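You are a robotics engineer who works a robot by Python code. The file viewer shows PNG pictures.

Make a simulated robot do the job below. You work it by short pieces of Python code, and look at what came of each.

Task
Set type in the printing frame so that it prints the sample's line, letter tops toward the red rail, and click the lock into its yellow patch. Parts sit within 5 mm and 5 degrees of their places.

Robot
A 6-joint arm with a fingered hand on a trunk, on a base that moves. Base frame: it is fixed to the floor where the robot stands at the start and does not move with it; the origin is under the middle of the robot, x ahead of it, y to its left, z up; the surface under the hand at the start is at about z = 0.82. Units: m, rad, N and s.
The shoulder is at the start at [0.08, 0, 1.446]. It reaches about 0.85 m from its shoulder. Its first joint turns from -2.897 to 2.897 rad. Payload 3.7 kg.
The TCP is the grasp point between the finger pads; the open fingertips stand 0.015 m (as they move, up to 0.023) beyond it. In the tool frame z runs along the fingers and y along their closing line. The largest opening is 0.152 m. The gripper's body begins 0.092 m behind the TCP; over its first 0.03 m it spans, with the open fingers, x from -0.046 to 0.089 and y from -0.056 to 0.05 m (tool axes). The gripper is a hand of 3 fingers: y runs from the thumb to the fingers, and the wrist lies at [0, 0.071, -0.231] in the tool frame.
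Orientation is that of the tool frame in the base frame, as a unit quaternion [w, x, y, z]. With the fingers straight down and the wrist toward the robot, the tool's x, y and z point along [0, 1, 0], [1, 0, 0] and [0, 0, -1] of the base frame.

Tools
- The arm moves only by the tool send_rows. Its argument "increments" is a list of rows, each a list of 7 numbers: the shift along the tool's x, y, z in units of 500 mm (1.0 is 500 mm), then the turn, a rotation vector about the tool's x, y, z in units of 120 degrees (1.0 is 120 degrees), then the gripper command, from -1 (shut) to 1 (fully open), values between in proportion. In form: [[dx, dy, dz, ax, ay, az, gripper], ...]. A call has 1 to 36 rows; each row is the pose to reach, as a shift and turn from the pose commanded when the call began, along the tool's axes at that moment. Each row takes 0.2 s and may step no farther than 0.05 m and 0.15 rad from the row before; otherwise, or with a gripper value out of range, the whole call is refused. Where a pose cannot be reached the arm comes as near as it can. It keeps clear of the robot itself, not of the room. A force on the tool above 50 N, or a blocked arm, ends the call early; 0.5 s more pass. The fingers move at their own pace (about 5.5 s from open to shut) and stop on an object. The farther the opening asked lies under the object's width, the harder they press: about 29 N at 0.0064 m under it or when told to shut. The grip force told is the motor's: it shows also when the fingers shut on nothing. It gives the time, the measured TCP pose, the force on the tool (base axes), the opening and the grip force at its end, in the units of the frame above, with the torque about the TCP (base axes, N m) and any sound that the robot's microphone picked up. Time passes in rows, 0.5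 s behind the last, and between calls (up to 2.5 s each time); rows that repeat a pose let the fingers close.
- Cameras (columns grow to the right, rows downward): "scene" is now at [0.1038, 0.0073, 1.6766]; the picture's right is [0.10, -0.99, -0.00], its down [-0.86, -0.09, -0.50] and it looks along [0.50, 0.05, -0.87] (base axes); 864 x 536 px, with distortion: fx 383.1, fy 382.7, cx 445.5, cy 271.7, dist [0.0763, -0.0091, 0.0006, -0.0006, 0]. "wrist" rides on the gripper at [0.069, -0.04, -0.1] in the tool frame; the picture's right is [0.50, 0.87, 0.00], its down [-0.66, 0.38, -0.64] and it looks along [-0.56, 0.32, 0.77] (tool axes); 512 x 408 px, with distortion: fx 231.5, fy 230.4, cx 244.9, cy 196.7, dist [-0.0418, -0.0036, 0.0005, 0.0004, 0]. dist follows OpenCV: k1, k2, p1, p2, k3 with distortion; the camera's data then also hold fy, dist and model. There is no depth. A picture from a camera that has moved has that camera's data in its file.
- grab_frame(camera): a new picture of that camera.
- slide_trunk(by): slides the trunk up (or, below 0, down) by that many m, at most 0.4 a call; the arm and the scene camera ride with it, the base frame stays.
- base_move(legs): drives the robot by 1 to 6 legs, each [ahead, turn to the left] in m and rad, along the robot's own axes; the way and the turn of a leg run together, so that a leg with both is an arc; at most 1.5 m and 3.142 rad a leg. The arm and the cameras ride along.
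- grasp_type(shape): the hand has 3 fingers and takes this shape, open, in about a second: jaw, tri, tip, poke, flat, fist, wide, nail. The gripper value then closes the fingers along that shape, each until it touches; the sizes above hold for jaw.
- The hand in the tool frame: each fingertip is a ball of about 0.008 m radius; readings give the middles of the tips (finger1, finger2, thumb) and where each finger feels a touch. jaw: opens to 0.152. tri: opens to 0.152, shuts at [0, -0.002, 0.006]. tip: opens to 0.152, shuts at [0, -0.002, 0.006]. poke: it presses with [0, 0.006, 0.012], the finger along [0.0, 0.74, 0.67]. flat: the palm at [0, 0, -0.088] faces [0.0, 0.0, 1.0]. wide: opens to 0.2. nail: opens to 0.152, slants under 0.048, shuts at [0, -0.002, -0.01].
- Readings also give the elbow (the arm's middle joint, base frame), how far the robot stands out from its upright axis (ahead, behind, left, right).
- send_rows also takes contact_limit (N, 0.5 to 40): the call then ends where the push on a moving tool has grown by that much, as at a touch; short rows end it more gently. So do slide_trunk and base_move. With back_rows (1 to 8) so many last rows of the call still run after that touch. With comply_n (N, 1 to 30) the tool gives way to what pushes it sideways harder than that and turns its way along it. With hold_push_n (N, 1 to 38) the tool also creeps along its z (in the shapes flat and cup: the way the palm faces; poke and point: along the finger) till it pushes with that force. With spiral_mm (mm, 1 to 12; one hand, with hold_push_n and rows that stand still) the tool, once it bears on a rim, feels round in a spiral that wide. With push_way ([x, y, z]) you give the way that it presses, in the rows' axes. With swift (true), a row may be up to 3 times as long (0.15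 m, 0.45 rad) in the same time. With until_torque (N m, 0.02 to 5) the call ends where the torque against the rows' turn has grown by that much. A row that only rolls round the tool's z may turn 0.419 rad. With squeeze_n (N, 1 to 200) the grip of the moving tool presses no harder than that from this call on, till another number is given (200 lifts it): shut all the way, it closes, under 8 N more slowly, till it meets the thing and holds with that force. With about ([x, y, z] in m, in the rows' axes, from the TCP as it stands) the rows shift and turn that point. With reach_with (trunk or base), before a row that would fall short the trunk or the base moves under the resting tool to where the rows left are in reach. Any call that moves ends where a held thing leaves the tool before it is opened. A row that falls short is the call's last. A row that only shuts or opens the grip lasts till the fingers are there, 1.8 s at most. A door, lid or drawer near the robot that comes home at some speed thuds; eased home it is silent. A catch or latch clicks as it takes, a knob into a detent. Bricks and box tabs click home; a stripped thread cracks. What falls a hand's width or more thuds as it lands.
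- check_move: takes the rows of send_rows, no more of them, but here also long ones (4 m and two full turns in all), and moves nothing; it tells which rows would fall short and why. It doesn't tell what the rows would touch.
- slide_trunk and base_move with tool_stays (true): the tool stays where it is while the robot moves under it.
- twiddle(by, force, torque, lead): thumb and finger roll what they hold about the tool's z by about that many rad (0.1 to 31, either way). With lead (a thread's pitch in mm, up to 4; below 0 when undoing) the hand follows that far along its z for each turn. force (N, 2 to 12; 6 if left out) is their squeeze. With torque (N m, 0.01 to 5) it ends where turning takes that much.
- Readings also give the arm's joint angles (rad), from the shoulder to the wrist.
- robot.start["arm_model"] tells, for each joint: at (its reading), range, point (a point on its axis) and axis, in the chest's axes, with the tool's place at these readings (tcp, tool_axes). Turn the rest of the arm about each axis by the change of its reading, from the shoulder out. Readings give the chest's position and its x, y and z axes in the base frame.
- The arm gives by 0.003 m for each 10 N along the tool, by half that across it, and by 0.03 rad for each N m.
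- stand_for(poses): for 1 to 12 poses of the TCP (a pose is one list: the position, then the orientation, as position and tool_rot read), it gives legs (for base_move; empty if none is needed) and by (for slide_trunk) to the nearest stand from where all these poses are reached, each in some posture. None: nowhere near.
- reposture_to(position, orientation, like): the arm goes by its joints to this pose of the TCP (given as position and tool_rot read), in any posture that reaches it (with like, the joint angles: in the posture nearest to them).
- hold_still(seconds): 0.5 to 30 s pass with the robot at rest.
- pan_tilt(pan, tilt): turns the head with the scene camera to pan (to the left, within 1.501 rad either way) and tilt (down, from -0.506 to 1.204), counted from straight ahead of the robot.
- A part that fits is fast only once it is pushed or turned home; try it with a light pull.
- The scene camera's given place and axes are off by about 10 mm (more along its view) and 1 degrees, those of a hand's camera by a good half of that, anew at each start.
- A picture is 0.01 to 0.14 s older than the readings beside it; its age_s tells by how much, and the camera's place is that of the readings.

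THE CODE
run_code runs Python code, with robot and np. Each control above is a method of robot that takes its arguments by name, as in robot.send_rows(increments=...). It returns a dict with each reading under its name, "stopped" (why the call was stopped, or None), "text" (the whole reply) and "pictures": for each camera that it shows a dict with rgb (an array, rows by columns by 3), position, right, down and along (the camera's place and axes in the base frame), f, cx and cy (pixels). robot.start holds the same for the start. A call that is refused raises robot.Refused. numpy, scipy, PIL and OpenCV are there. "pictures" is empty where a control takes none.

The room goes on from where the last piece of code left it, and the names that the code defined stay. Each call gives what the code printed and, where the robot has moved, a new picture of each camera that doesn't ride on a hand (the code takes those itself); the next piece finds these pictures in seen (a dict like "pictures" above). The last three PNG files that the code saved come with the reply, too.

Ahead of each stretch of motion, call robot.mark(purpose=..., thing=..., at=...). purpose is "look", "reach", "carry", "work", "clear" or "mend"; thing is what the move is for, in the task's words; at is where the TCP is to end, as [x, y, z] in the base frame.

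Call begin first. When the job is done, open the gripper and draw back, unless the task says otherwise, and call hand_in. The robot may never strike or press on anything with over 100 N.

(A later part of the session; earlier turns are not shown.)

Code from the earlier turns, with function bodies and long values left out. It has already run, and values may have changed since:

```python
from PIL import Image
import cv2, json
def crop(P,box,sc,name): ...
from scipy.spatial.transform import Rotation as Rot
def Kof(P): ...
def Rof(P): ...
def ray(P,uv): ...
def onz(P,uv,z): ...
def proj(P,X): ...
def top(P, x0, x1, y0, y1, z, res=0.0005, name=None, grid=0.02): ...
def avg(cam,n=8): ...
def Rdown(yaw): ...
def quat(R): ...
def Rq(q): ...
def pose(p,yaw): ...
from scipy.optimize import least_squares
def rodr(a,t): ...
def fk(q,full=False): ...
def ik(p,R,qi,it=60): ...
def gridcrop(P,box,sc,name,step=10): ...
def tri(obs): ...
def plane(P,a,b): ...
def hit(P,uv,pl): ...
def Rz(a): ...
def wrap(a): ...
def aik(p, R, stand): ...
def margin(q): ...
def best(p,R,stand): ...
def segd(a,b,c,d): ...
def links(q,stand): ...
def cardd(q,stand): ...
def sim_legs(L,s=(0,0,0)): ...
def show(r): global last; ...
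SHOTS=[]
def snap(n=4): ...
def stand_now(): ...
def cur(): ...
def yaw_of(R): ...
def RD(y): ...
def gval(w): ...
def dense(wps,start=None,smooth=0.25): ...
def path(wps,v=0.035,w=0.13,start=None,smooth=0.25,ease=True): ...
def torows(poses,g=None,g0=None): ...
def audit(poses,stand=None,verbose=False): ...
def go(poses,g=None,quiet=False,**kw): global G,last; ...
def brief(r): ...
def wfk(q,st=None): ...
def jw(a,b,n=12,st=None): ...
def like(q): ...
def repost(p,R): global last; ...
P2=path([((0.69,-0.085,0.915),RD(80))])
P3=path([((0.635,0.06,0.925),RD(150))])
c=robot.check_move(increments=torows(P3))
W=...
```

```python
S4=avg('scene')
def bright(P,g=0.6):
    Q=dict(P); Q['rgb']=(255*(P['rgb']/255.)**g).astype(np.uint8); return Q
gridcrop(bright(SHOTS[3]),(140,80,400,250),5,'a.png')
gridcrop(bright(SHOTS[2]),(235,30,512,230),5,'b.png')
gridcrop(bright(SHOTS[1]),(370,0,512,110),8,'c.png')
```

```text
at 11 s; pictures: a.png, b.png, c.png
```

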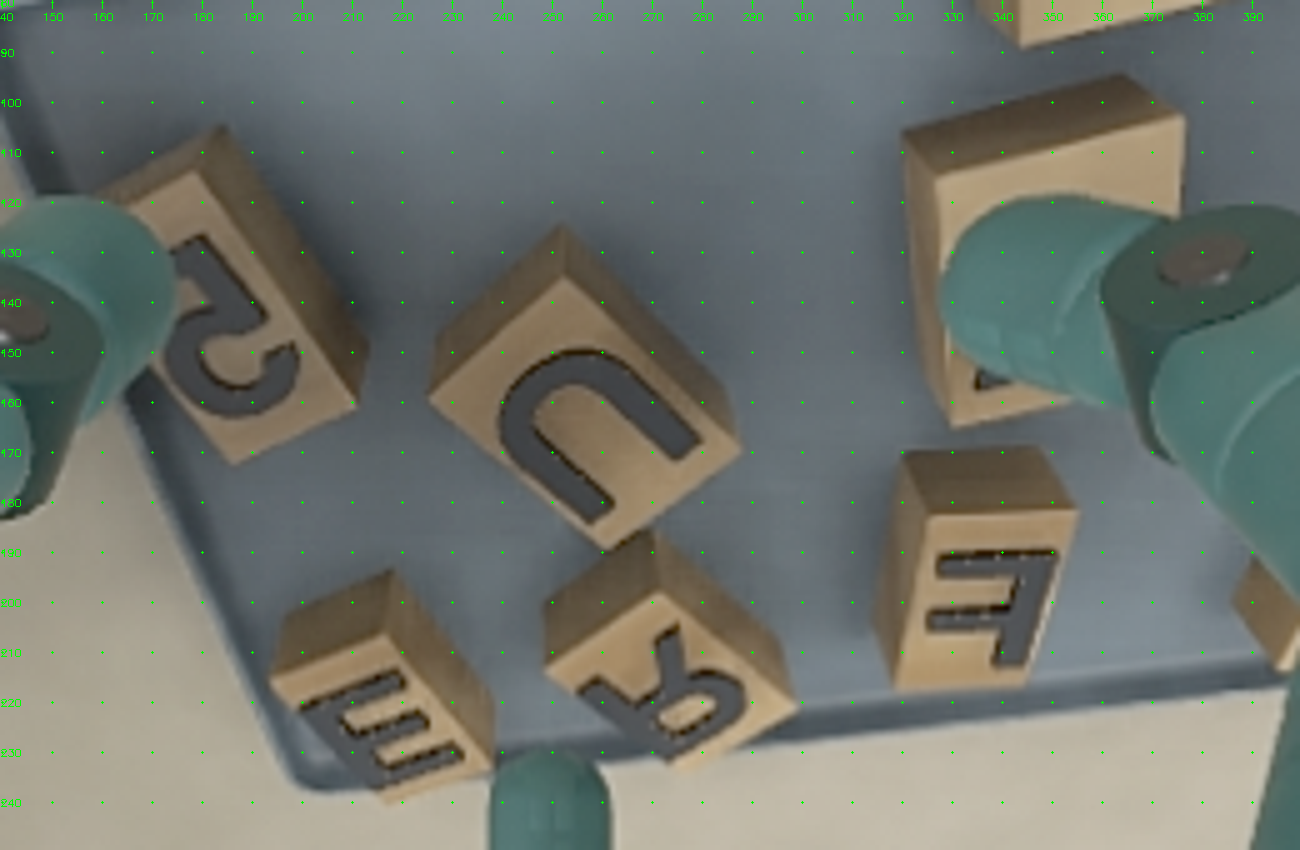

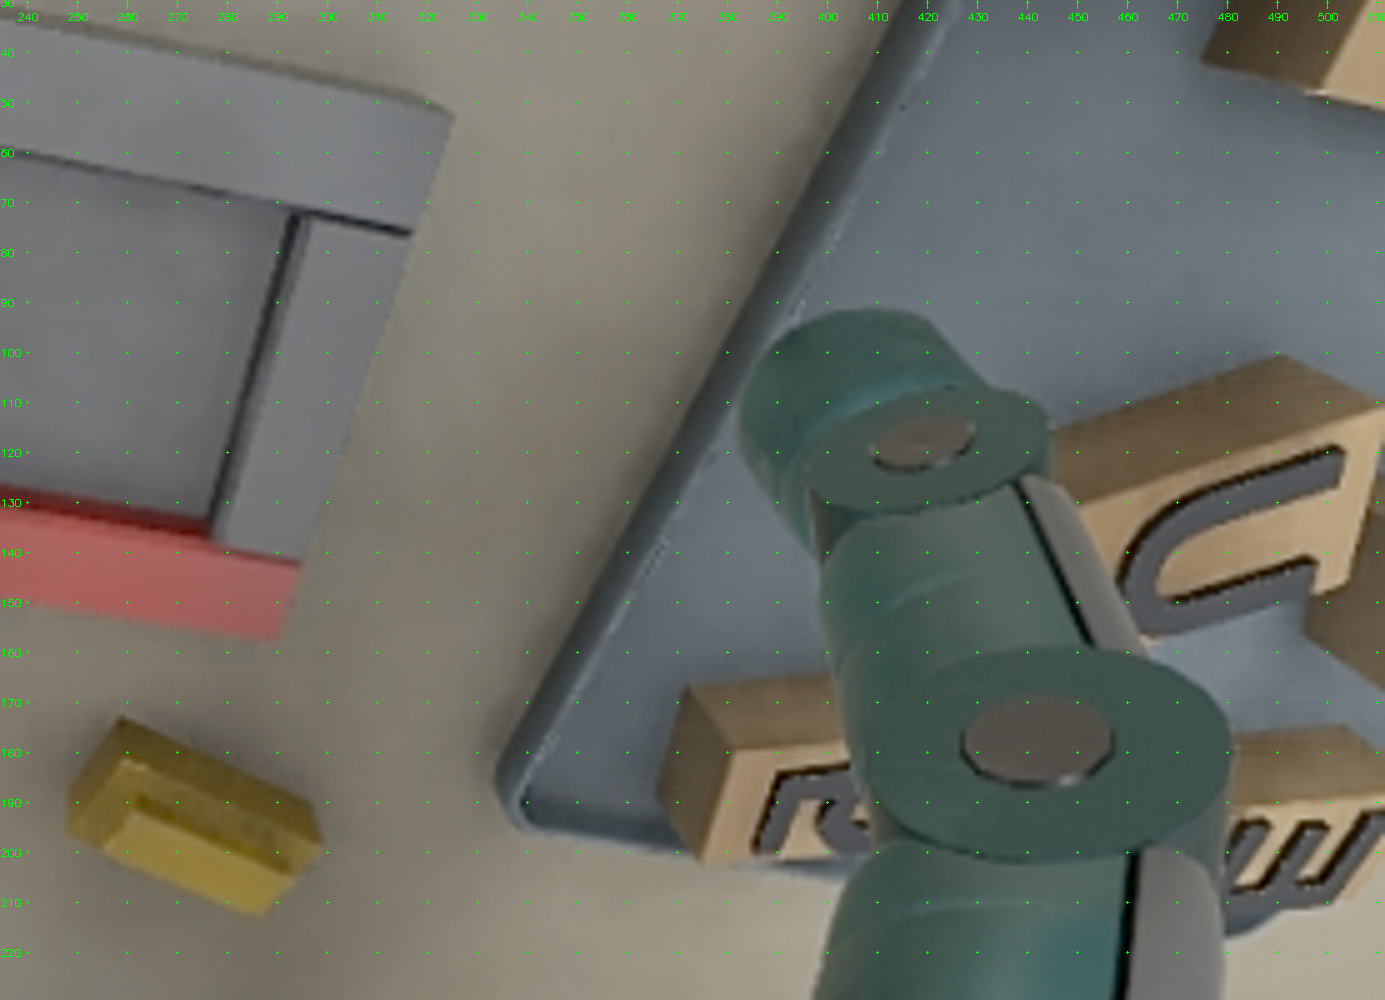

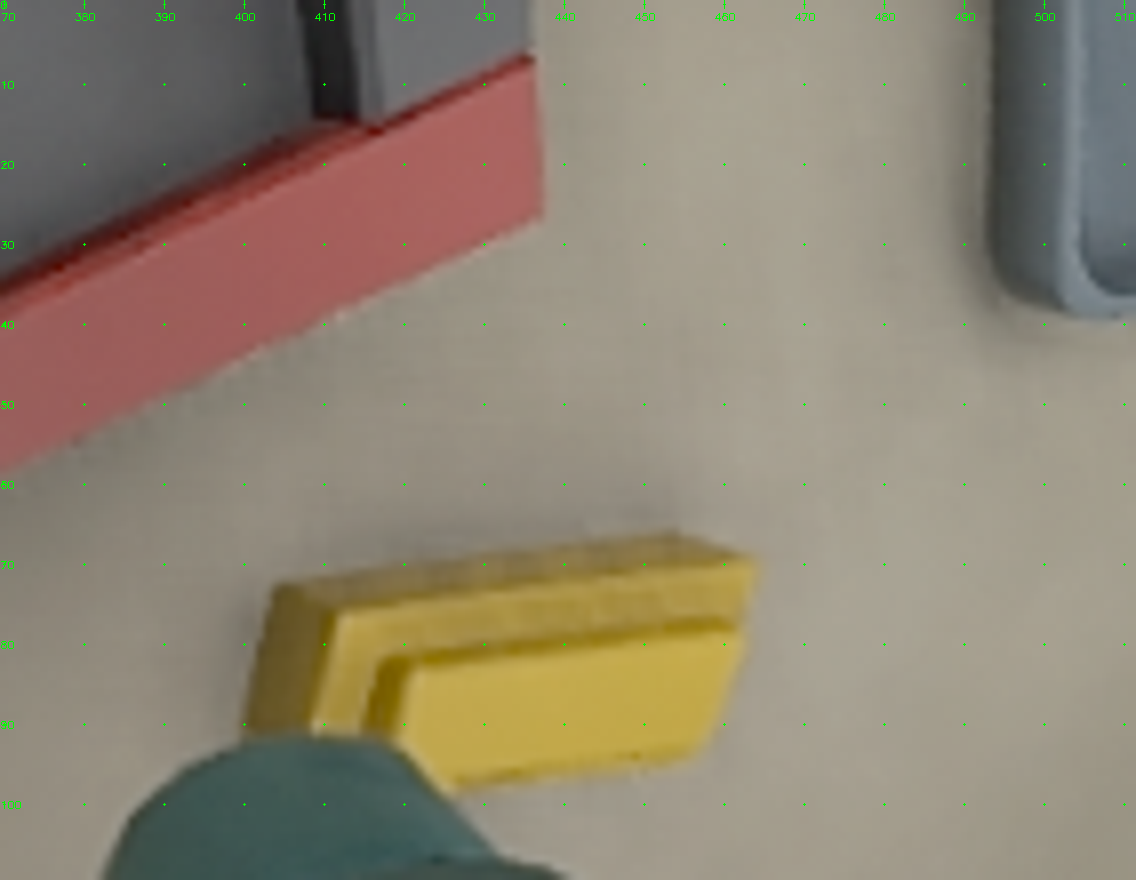

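```python
gridcrop(bright(SHOTS[0]),(195,45,285,125),10,'a.png')
gridcrop(bright(SHOTS[1]),(90,115,180,195),10,'b.png')
gridcrop(bright(SHOTS[3]),(40,0,130,60),10,'c.png')
```

```text
at 11 s; pictures: a.png, b.png, c.png
```

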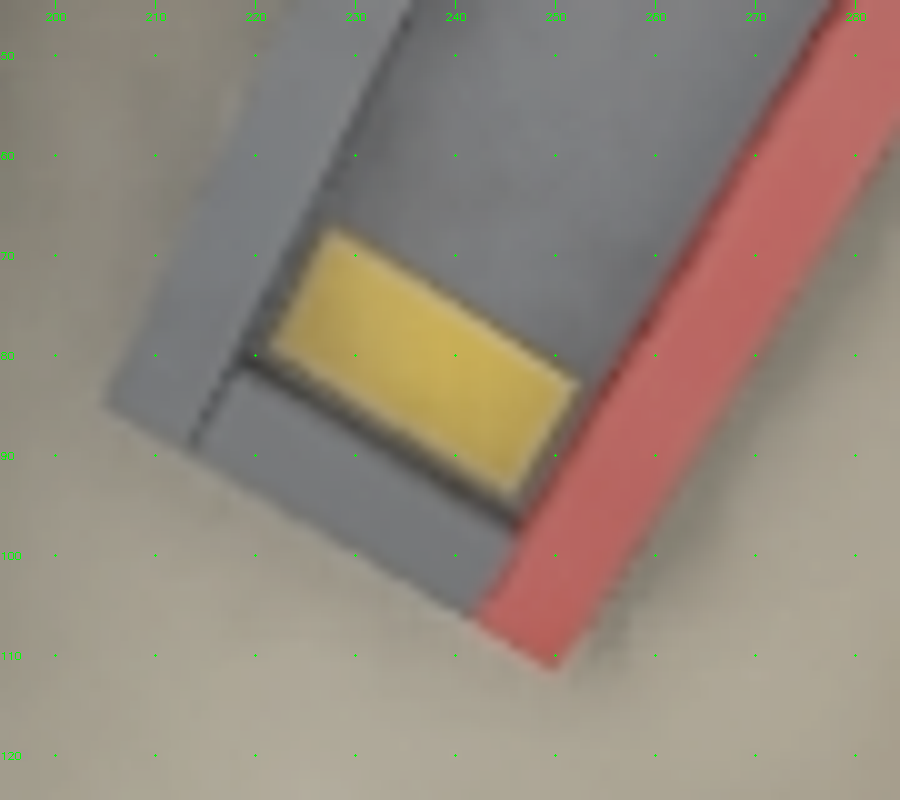

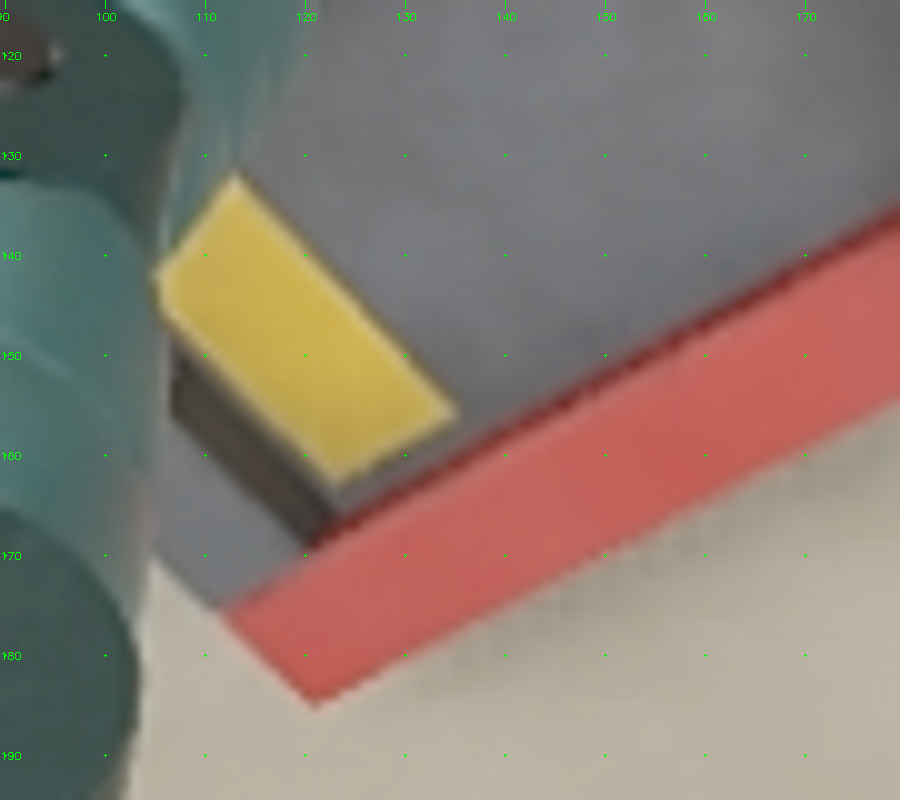

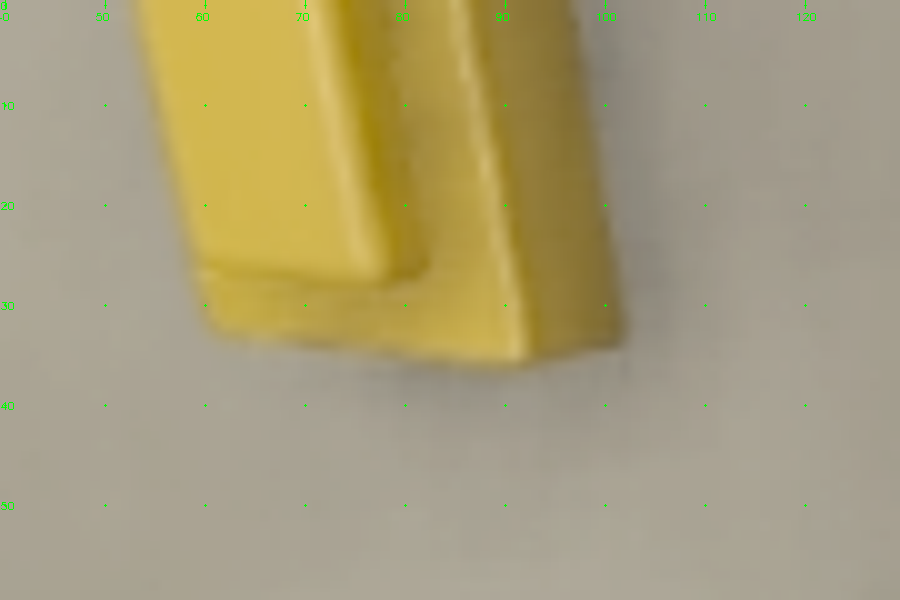

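```python
CAMP=np.mean([P['R'].T@(P['position']-P['tcp']) for P in SHOTS],0); CAMR=Rot.from_matrix([P['R'].T@Rof(P) for P in SHOTS]).mean().as_matrix()
print(CAMP,[np.round(P['R'].T@(P['position']-P['tcp'])-CAMP,4) for P in SHOTS])
def corr(P,V,i=None):
    Q=dict(P); Rc=P['R']@CAMR@Rot.from_rotvec([V['c3'],V['c4'],V['c5']]).as_matrix()
    Q['position']=P['tcp']+P['R']@(CAMP+[V['c0'],V['c1'],V['c2']]); Q['right'],Q['down'],Q['along']=Rc.T; return Q
V={'c%d'%i:0. for i in range(6)}
V.update(zt=0.82,zb=0.822,zT=0.845,L=0.048,rb=0.008)
for k,(x,y,a,w) in dict(U=(0.625,0.09,133,.038),R=(0.605,0.163,130,.038),E=(0.67,0.175,-63,.035),A=(0.545,0.06,-77,.04),F=(0.54,0.135,-87,.03)).items(): V.update({k+'x':x,k+'y':y,k+'a':np.radians(a),k+'w':w})
V.update({'5x':0.695,'5y':0.07,'5a':np.radians(-65),'5w':0.03})
V.update(lx=0.745,ly=-0.03,la=np.radians(85),lL=0.048,lw=0.022,lh=0.014,lL2=0.038,lw2=0.012,lh2=0.02)
V.update(fx=0.69,fy=-0.215,fa=np.radians(9.5),fL=0.35,fW=0.082,fz=0.835,fb=0.824,iL=0.316,iW=0.05,pW=0.044,p0=-0.135,p1=-0.155)
def loc(V,k,a,b,z):
    c,s=np.cos(V[k+'a']),np.sin(V[k+'a']); return np.array([V[k+'x']+c*a-s*b,V[k+'y']+s*a+c*b,z])
def pt(V,k,sx,sy,lv):
    if k=='l': return [loc(V,k,sx*V['lL']/2,sy*V['lw']/2,V['zt']),loc(V,k,sx*V['lL']/2,sy*V['lw']/2,V['zt']+V['lh']),loc(V,k,sx*V['lL2']/2,sy*V['lw2']/2,V['zt']+V['lh2'])][lv]
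    if k=='f': return [loc(V,k,sx*V['iW']/2,sy*V['iL']/2,V['fb']),loc(V,k,sx*V['fW']/2,sy*V['fL']/2,V['fz']),loc(V,k,sx*V['pW']/2,V['p0'] if sy>0 else V['p1'],V['fb'])][lv]
    return loc(V,k,sx*V['L']/2,sy*V[k+'w']/2,V['zT'] if lv else V['zb'])
OBS=[(3,'U',-1,1,1,252.5,134.8),(3,'U',1,1,1,287.8,169),(3,'U',1,-1,1,260.5,189.5),(3,'U',-1,-1,1,225,159),(3,'U',-1,1,0,252,124),(3,'U',-1,-1,0,226.5,147.5),(3,'U',1,1,0,284.5,157),
(3,'5',1,-1,1,178.8,113.5),(3,'5',-1,-1,1,211,161),(3,'5',-1,1,1,186,172.3),(3,'5',1,-1,0,184.5,104.3),(3,'5',-1,-1,0,213.5,149.5),
(3,'E',1,-1,1,216,205.8),(3,'E',1,1,1,193.3,215.3),(3,'E',-1,1,1,216.5,240.5),(3,'E',-1,-1,1,238,232.5),(3,'E',1,-1,0,218,193),(3,'E',1,1,0,197,202.3),
(3,'R',-1,1,1,272,198),(3,'R',1,1,1,298.8,221),(3,'R',1,-1,1,276,234),(3,'R',-1,-1,1,248.5,213),(3,'R',-1,1,0,270,185),(3,'R',-1,-1,0,248.3,200.3),(3,'R',1,1,0,295.5,208),
(3,'F',1,1,1,325.3,182.8),(3,'F',1,-1,1,355.2,181.5),(3,'F',-1,-1,1,344.5,216.5),(3,'F',-1,1,1,318.7,217.3),(3,'F',1,1,0,320,170),(3,'F',1,-1,0,347.5,168.8),
(3,'A',1,1,1,326.8,115),(3,'A',1,-1,1,376.5,102.7),(3,'A',-1,1,1,329.8,164.8),(3,'A',1,1,0,320,105.8),(3,'A',1,-1,0,364.5,94),
(2,'5',1,-1,1,381,179.8),(2,'5',1,1,1,374.5,202.3),(2,'5',1,-1,0,372,167),(2,'5',1,1,0,366.3,188.5),(2,'U',1,1,0,491,100.5),(2,'U',1,1,1,512,110.5),(2,'A',1,1,0,474.5,42),(2,'A',1,1,1,499,48),(2,'R',-1,-1,0,495.5,156),
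(2,'f',1,1,1,289.7,157.5),(1,'f',1,1,1,437.5,26.5),(2,'f',-1,1,1,325.3,52.7),(0,'f',1,-1,1,250,111.6),(1,'f',1,-1,1,121,185.3),(0,'f',-1,-1,1,204.8,84.8),(1,'f',1,1,0,408.7,14.3),(2,'f',1,1,0,276,133.5),
(0,'f',-1,1,2,227.7,67),(0,'f',1,1,2,252.5,82.8),(0,'f',1,-1,2,245.8,94.2),(0,'f',-1,-1,2,221.3,79.2),(1,'f',-1,1,2,113,131.5),(1,'f',1,1,2,135.5,155.7),(1,'f',1,-1,2,123.2,163.2),
(2,'l',-1,1,0,258.8,172.8),(2,'l',1,1,0,296,190.3),(2,'l',-1,-1,0,247.8,188),(2,'l',-1,1,1,259.5,180.7),(2,'l',1,1,1,299,198.3),(2,'l',-1,-1,1,248,196),(2,'l',-1,1,2,261,192.5),(2,'l',1,1,2,293,206.5),(2,'l',1,-1,2,287,212.8),(2,'l',-1,-1,2,254.5,200),
(1,'l',-1,1,0,404,72.3),(1,'l',1,1,0,454.5,66),(1,'l',-1,1,1,412,76),(1,'l',1,1,1,464.5,69.5),(1,'l',-1,1,2,421,82.5),(1,'l',1,1,2,463,78),(1,'l',1,-1,2,457,94),(3,'l',1,1,0,102,34),(3,'l',1,1,1,92.3,36),(3,'l',1,-1,1,60.5,33),(3,'l',1,1,2,78,27.7),(3,'l',1,-1,2,58.7,26)]
def solve(V,keys,resf,**kw):
    def f(x):
        U=dict(V); U.update(zip(keys,x)); return resf(U)
    s=least_squares(f,[V[k] for k in keys],x_scale=1e-3,**kw); U=dict(V); U.update(zip(keys,map(float,s.x)))
    sd=np.sqrt(np.diag(np.linalg.pinv(s.jac.T@s.jac))); return U,s,dict(zip(keys,sd))
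def res1(U):
    C=[corr(P,U) for P in SHOTS]; r=[(proj(C[i],pt(U,k,a,b,l))[0]-(u,v))/0.5 for i,k,a,b,l,u,v in OBS]
    return np.r_[np.ravel(r),[U['c%d'%i]/(0.005 if i<3 else 0.01) for i in range(6)]]
keys=[k for k in V if k!='rb']
V,s,sd=solve(V,keys,res1,loss='soft_l1')
print('rms px',np.sqrt(np.mean(s.fun**2))*0.5)
def pv(V,keys,sd): print('; '.join('%s %.1f±%.1f'%((k,np.degrees(V[k]),np.degrees(sd[k])) if (k.endswith('a') or k in('c3','c4','c5')) else (k,V[k]*1000,sd[k]*1000)) for k in keys))
pv(V,keys,sd)
rr=s.fun[:-6].reshape(-1,2)*0.5
print([(o[:5],np.round(e,1)) for o,e in zip(OBS,rr) if np.hypot(*e)>1.0])
def tipover(P,box,sc,name):
    C=corr(P,V); im=Image.fromarray(bright(P)['rgb']).crop(box); im=np.array(im.resize((int(im.width*sc),int(im.height*sc)),Image.BICUBIC))
    for t in P['tips']:
        X=P['tcp']+P['R']@t; d=X-C['position']; d/=np.linalg.norm(d); a=np.cross(d,[0,0,1.]); a/=np.linalg.norm(a); b=np.cross(d,a)
        for th in np.arange(0,6.28,0.15):
            uv=(proj(C,X+0.008*(a*np.cos(th)+b*np.sin(th)))[0]-box[:2]+0.5)*sc; cv2.circle(im,(int(uv[0]),int(uv[1])),1,(255,0,0),-1)
    Image.fromarray(im).save(name)
tipover(SHOTS[3],(110,100,400,280),4,'a.png')
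```

```text
[ 0.0691 -0.0381 -0.0996] [array([ 0.0015, -0.0014,  0.0008]), array([ 0.0004,  0.0005, -0.001 ]), array([-0.0005,  0.0002,  0.    ]), array([-0.0014,  0.0006,  0.0001])]
rms px 0.8052830150978437
c0 1.1±0.7; c1 -4.5±0.6; c2 0.8±5.1; c3 -0.4±0.2; c4 -0.4±0.2; c5 0.3±0.2; zt 814.0±5.0; zb 819.4±5.1; zT 841.7±5.1; L 49.0±0.3; Ux 627.3±0.9; Uy 95.0±0.7; Ua 133.6±0.4; Uw 34.5±0.4; Rx 606.3±1.1; Ry 165.4±1.2; Ra 132.7±0.6; Rw 32.9±0.5; Ex 672.2±1.4; Ey 176.1±1.1; Ea -63.0±0.7; Ew 30.1±0.6; Ax 547.1±0.6; Ay 67.3±0.7; Aa -74.7±0.5; Aw 38.4±0.5; Fx 542.9±0.8; Fy 140.9±1.1; Fa -87.0±0.6; Fw 29.3±0.5; 5x 692.8±1.1; 5y 74.7±0.6; 5a -64.2±0.5; 5w 28.0±0.5; lx 755.0±0.6; ly -34.0±0.9; la 81.0±0.4; lL 49.2±0.4; lw 23.4±0.4; lh 14.1±0.5; lL2 38.7±0.4; lw2 13.4±0.4; lh2 22.0±0.5; fx 689.9±0.6; fy -220.9±0.7; fa 9.6±0.2; fL 347.5±1.3; fW 83.2±0.6; fz 835.2±5.1; fb 826.0±5.2; iL 314.7±1.7; iW 50.9±1.1; pW 43.5±0.9; p0 -134.6±0.8; p1 -155.2±0.9
[((1, 'f', -1, 1, 2), array([-6.5, -7.1])), ((2, 'l', -1, 1, 2), array([ 0.5, -1.4])), ((2, 'l', 1, 1, 2), array([ 0.3, -1.6])), ((2, 'l', 1, -1, 2), array([-1.1,  0.1])), ((1, 'l', 1, -1, 2), array([ 0.7, -1.3]))]
at 11 s; pictures: a.png
```

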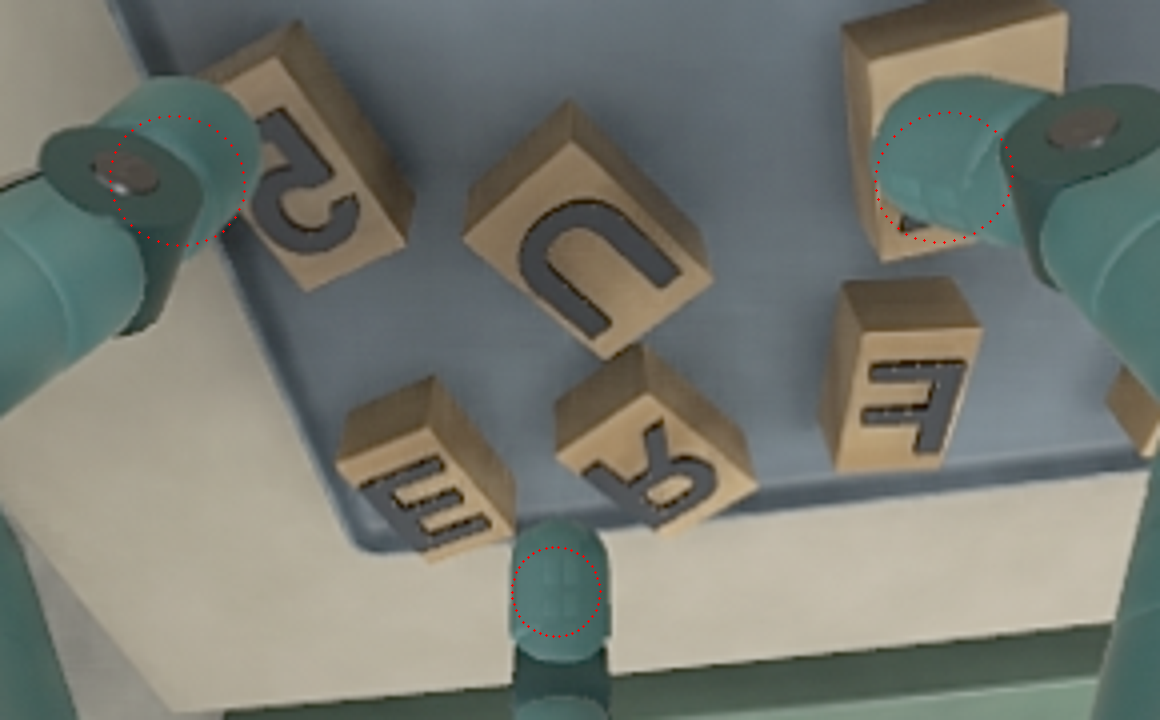

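```python
OBS=[o for o in OBS if o[:5]!=(1,'f',-1,1,2)]
CAMP=np.array([0.0693,-0.04,-0.1])
al=np.array([-np.sin(np.radians(40))*np.cos(np.radians(30)),np.sin(np.radians(40))*0.5,np.cos(np.radians(40))]); rt=np.array([0.5,np.cos(np.radians(30)),0]); CAMR=np.array([rt,np.cross(al,rt),al]).T
def campose(P):
    R=Rot.from_matrix(Rof(P)).as_matrix()@CAMR.T; return P['position']-R@CAMP,R
for P in SHOTS:
    P['tcp_r'],P['R_r']=P['tcp'],P['R']; P['tcp_c'],P['R_c']=campose(P)
    print((P['tcp_c']-P['tcp_r'])*1000,np.degrees(Rot.from_matrix(P['R_c']@P['R_r'].T).as_rotvec()),P['tcp_c'],yaw_of(P['R_c']),P['R_c'][:,2])
SIL=[(3,0,174.5,139),(3,0,155,118.7),(3,0,168.5,125),(3,2,328,140),(3,2,350,118.3),(3,2,335,124),(3,1,250,229),(3,1,240.5,233.5),(3,1,258.5,233.5),(2,2,382.5,111),(2,2,408,91.5),(2,2,391,97.5)]
def ressil(U):
    C={i:corr(SHOTS[i],U) for i in (2,3)}; r=[]
    for i,j,u,v in SIL:
        P=SHOTS[i]; X=P['tcp']+P['R']@P['tips'][j]-C[i]['position']; r.append((np.linalg.norm(np.cross(X,ray(C[i],(u,v))[0]))-U['rb'])/0.0004)
    return np.r_[r,(U['rb']-0.0083)/0.0004]
for src in ('r','c'):
    for P in SHOTS: P['tcp'],P['R']=P['tcp_'+src],P['R_'+src]
    keys=list(V); V,s,sd=solve(V,keys,lambda U:np.r_[res1(U),ressil(U)],loss='soft_l1')
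    print(src,'cost',s.cost); pv(V,keys,sd); print(ressil(V))
tipover(SHOTS[3],(110,100,400,280),4,'a.png')
top(bright(corr(SHOTS[3],V)),0.40,0.78,-0.06,0.22,V['zT'],0.0003,'b.png')
```

```text
[ 0.4577  1.1578 -1.0346] [-0.1163 -0.1098 -0.0036] [ 0.7191 -0.3432  1.1208] 11.030639443497103 [ 0.0004 -0.0008 -1.    ]
[1.6332 1.9383 0.4845] [0.0842 0.0156 0.0105] [ 0.7262 -0.2091  0.9597] 42.10889338066798 [-0.0021  0.0023 -1.    ]
[ 0.9036  1.7032 -0.6453] [-0.0658  0.1301 -0.0592] [ 0.6918 -0.0834  0.915 ] 79.84254828305133 [ 0.0014 -0.0055 -1.    ]
[-1.3444  2.6773 -0.5104] [ 0.0353 -0.01   -0.0284] [0.6342 0.064  0.9254] 149.8736597429511 [-0.0033 -0.0014 -1.    ]
r cost 301.83407168437503
c0 1.1±0.6; c1 -2.4±0.5; c2 84.0±0.7; c3 -0.4±0.2; c4 -0.0±0.2; c5 -0.0±0.1; zt 733.0±1.0; zb 738.3±1.3; zT 760.4±1.2; L 48.7±0.3; rb 73.1±0.6; Ux 625.5±0.7; Uy 93.9±0.6; Ua 134.0±0.4; Uw 34.2±0.4; Rx 604.1±0.9; Ry 163.7±1.1; Ra 133.2±0.6; Rw 32.7±0.5; Ex 669.4±1.2; Ey 174.7±1.1; Ea -62.5±0.7; Ew 29.8±0.6; Ax 546.1±0.5; Ay 65.8±0.6; Aa -74.3±0.5; Aw 38.2±0.5; Fx 541.3±0.7; Fy 138.8±1.0; Fa -86.6±0.6; Fw 29.1±0.5; 5x 690.7±0.9; 5y 74.2±0.6; 5a -63.7±0.5; 5w 27.8±0.5; lx 753.2±0.6; ly -33.1±0.8; la 81.5±0.4; lL 49.0±0.3; lw 23.3±0.4; lh 14.0±0.5; lL2 38.6±0.4; lw2 13.3±0.4; lh2 21.8±0.5; fx 690.0±0.5; fy -219.9±0.7; fa 10.0±0.2; fL 345.9±1.2; fW 82.5±0.5; fz 754.0±1.2; fb 743.4±1.3; iL 314.9±1.3; iW 51.3±1.1; pW 44.6±0.7; p0 -134.7±0.7; p1 -155.2±0.8
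[ -3.6607   2.4965  -0.57    -7.12    -1.1832  -3.9671   5.4556  -0.0606   0.3543  29.7206  27.8397  29.1605 161.886 ]
c cost 316.0331164861178
c0 3.3±0.8; c1 -3.7±0.5; c2 85.2±0.8; c3 -0.9±0.2; c4 0.4±0.3; c5 -0.7±0.2; zt 732.5±1.0; zb 734.4±1.5; zT 756.8±1.3; L 49.5±0.3; rb 74.6±0.7; Ux 622.9±0.9; Uy 97.5±0.7; Ua 134.8±0.5; Uw 34.8±0.5; Rx 600.1±1.2; Ry 168.7±1.2; Ra 133.9±0.6; Rw 33.3±0.5; Ex 666.6±1.5; Ey 181.1±1.2; Ea -61.8±0.7; Ew 30.5±0.6; Ax 542.7±0.6; Ay 67.8±0.7; Aa -73.4±0.5; Aw 38.6±0.5; Fx 536.5±0.9; Fy 142.3±1.1; Fa -85.6±0.6; Fw 29.6±0.5; 5x 689.3±1.1; 5y 78.6±0.7; 5a -63.0±0.5; 5w 28.4±0.5; lx 751.9±0.6; ly -30.0±1.0; la 82.2±0.5; lL 49.5±0.4; lw 23.2±0.4; lh 13.9±0.5; lL2 38.9±0.5; lw2 13.3±0.5; lh2 21.8±0.5; fx 691.0±0.7; fy -218.8±0.8; fa 10.8±0.2; fL 347.0±1.5; fW 82.4±0.6; fz 754.1±1.6; fb 741.4±1.6; iL 318.1±1.7; iW 53.0±1.2; pW 46.2±0.9; p0 -135.8±0.9; p1 -156.5±0.9
[ -4.0284   2.3837  -0.7554  -6.7767  -0.8225  -3.5843   5.5851  -0.3105   0.6638  28.1926  26.2154  27.5917 165.7192]
at 11 s; pictures: a.png, b.png
```

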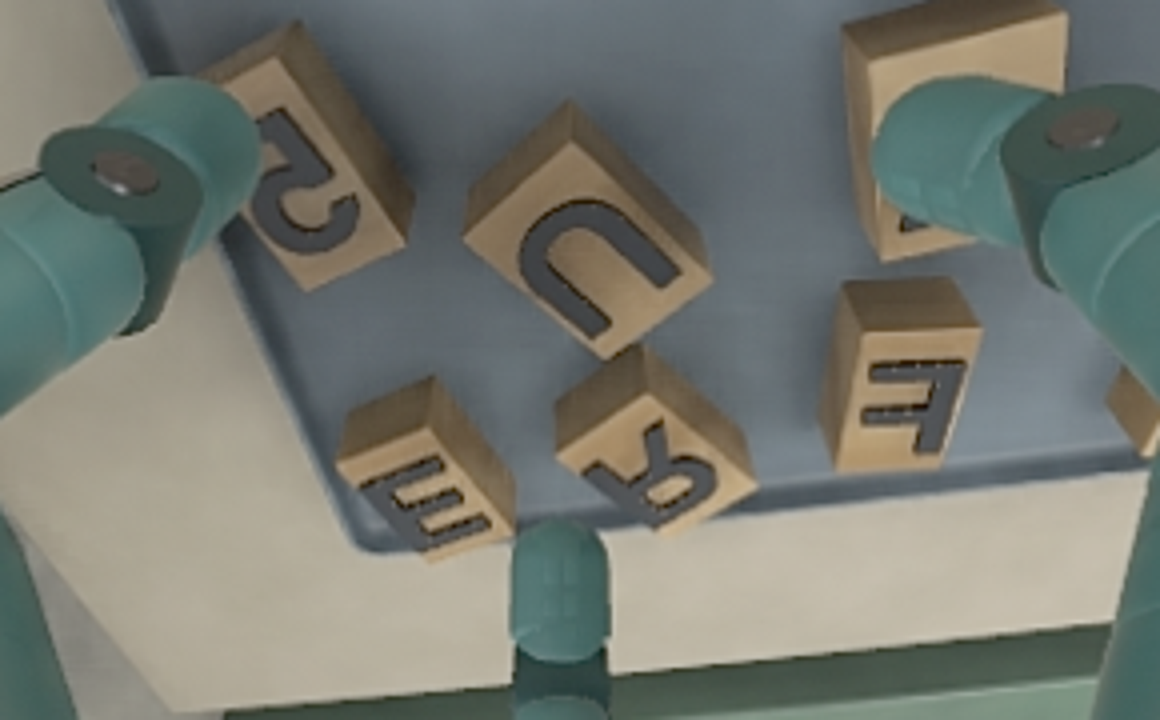

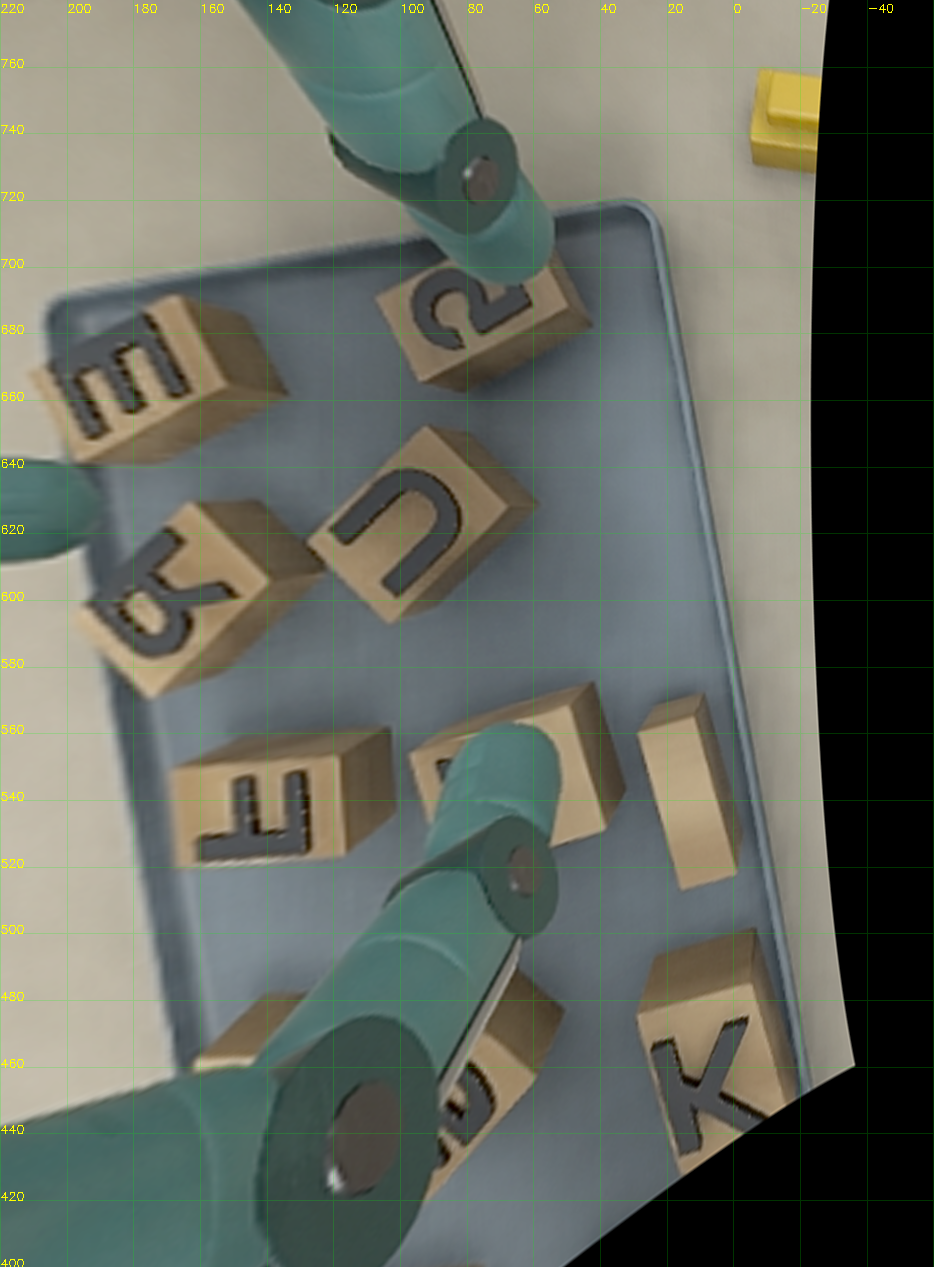

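```python
SIL=[(i,{0:2,2:0,1:1}[j],u,v) for i,j,u,v in SIL]
dz=V['c2']+0.005; V['c2']=-0.005; V['rb']=0.0083
for k in ('zt','zb','zT','fz','fb'): V[k]+=dz
for i,P in enumerate(SHOTS):
    P['tcp'],P['R']=P['tcp_r'],P['R_r']; P['i']=i
    for j in range(6): V['n%d_%d'%(i,j)]=0.
def tpose(P,V):
    n=np.array([V.get('n%d_%d'%(P['i'],j),0.) for j in range(6)]); return P['tcp']+n[:3],Rot.from_rotvec(n[3:]).as_matrix()@P['R']
def corr(P,V):
    Q=dict(P); t,R=tpose(P,V); Rc=R@CAMR@Rot.from_rotvec([V['c3'],V['c4'],V['c5']]).as_matrix()
    Q['position']=t+R@(CAMP+[V['c0'],V['c1'],V['c2']]); Q['right'],Q['down'],Q['along']=Rc.T; return Q
def ressil(U):
    C={i:corr(SHOTS[i],U) for i in set(s[0] for s in SIL)}; r=[]
    for i,j,u,v in SIL:
        P=SHOTS[i]; t,R=tpose(P,U); X=t+R@P['tips'][j]-C[i]['position']; r.append((np.linalg.norm(np.cross(X,ray(C[i],(u,v))[0]))-U['rb'])/0.0004)
    return np.r_[r,(U['rb']-0.0083)/0.0004]
def resn(U): return np.array([U[k]/(0.0006 if int(k[-1])<3 else 0.0015) for k in U if k[0]=='n' and '_' in k])
keys=list(V); V,s,sd=solve(V,keys,lambda U:np.r_[res1(U),ressil(U),resn(U)])
print('cost',s.cost); pv(V,keys,sd); print(ressil(V))
tipover(SHOTS[3],(110,100,400,280),4,'a.png')
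```

```text
cost 38.58310723688565
c0 -1.4±0.4; c1 -2.6±0.4; c2 -4.0±0.7; c3 -0.3±0.1; c4 -0.2±0.2; c5 0.3±0.1; zt 817.2±1.5; zb 822.2±1.7; zT 844.8±1.6; L 49.7±0.4; rb 8.4±0.3; Ux 628.2±0.6; Uy 97.7±1.4; Ua 133.6±0.4; Uw 34.9±0.5; Rx 606.7±0.8; Ry 169.0±1.9; Ra 132.9±0.5; Rw 33.3±0.5; Ex 673.4±0.9; Ey 179.8±2.1; Ea -62.9±0.6; Ew 30.4±0.6; Ax 546.8±0.8; Ay 69.7±1.2; Aa -74.6±0.4; Aw 39.1±0.5; Fx 542.4±1.0; Fy 144.2±1.7; Fa -87.0±0.5; Fw 29.8±0.5; 5x 694.5±0.8; 5y 77.2±1.3; 5a -64.2±0.4; 5w 28.2±0.5; lx 757.3±0.9; ly -32.7±0.7; la 80.8±0.3; lL 49.8±0.4; lw 23.7±0.3; lh 14.3±0.4; lL2 39.2±0.4; lw2 13.4±0.3; lh2 22.6±0.4; fx 691.3±0.7; fy -221.3±0.6; fa 9.6±0.2; fL 349.5±1.9; fW 83.6±0.7; fz 839.2±1.7; fb 828.6±1.7; iL 318.0±1.9; iW 52.1±1.1; pW 45.2±0.7; p0 -136.1±0.9; p1 -156.8±1.0; n0_0 0.2±0.5; n0_1 -0.3±0.6; n0_2 0.1±0.6; n0_3 -0.5±1.4; n0_4 -0.3±1.4; n0_5 -0.0±1.5; n1_0 -0.0±0.4; n1_1 0.5±0.5; n1_2 -0.1±0.5; n1_3 0.6±1.4; n1_4 -0.0±1.4; n1_5 -0.2±1.4; n2_0 -0.6±0.4; n2_1 0.2±0.4; n2_2 -0.4±0.4; n2_3 -0.3±1.4; n2_4 -0.2±1.4; n2_5 0.3±1.3; n3_0 0.5±0.5; n3_1 -0.5±0.5; n3_2 0.4±0.5; n3_3 -0.3±1.4; n3_4 -0.3±1.4; n3_5 -0.2±1.4
[-0.2534  1.2857 -0.5443 -1.1281  1.4808 -1.5734 -0.1855 -0.5418  0.1445  1.668  -0.2587  0.259   0.3527]
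at 11 s; pictures: a.png
```

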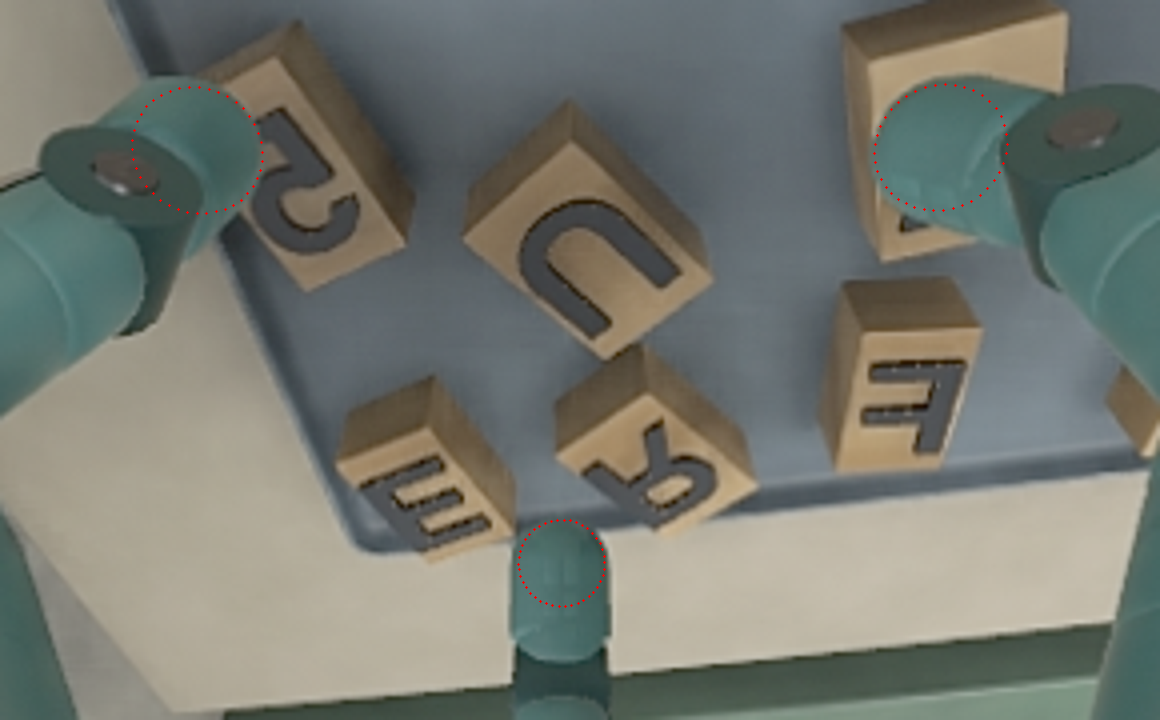

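```python
for i,uvs in ((2,[(85.5,118.5),(70,178)]),(3,[(141.5,143.5),(68,178.5)])):
    P=SHOTS[i]; C=corr(P,V); t,R=tpose(P,V)
    for uv,o in zip(uvs,(0.009,0.010)):
        X=hit(C,uv,(R[:,0],R[:,0]@t+o)); print(i,R.T@(X-t))
C=corr(SHOTS[3],V)
print('space',onz(C,[(342.5,65),(414,47),(411.5,73),(344,89)],V['zT']))
print('space bottom',onz(C,[(334.5,59.5),(336,82.5)],V['zb']))
top(bright(C),0.40,0.78,-0.06,0.22,V['zT'],0.0003,'b.png')
gridcrop(bright(SHOTS[3]),(320,15,512,215),5,'a.png')
```

```text
2 [ 0.009  -0.0796 -0.0185]
2 [ 0.01   -0.0677 -0.0509]
3 [ 0.009  -0.0576 -0.0187]
3 [ 0.01   -0.0681 -0.0514]
space [[0.5685 0.0137 0.8448]
 [0.5202 0.001  0.8448]
 [0.5149 0.018  0.8448]
 [0.5632 0.0304 0.8448]]
space bottom [[0.5673 0.0138 0.8222]
 [0.5621 0.0312 0.8222]]
at 11 s; pictures: b.png, a.png
```

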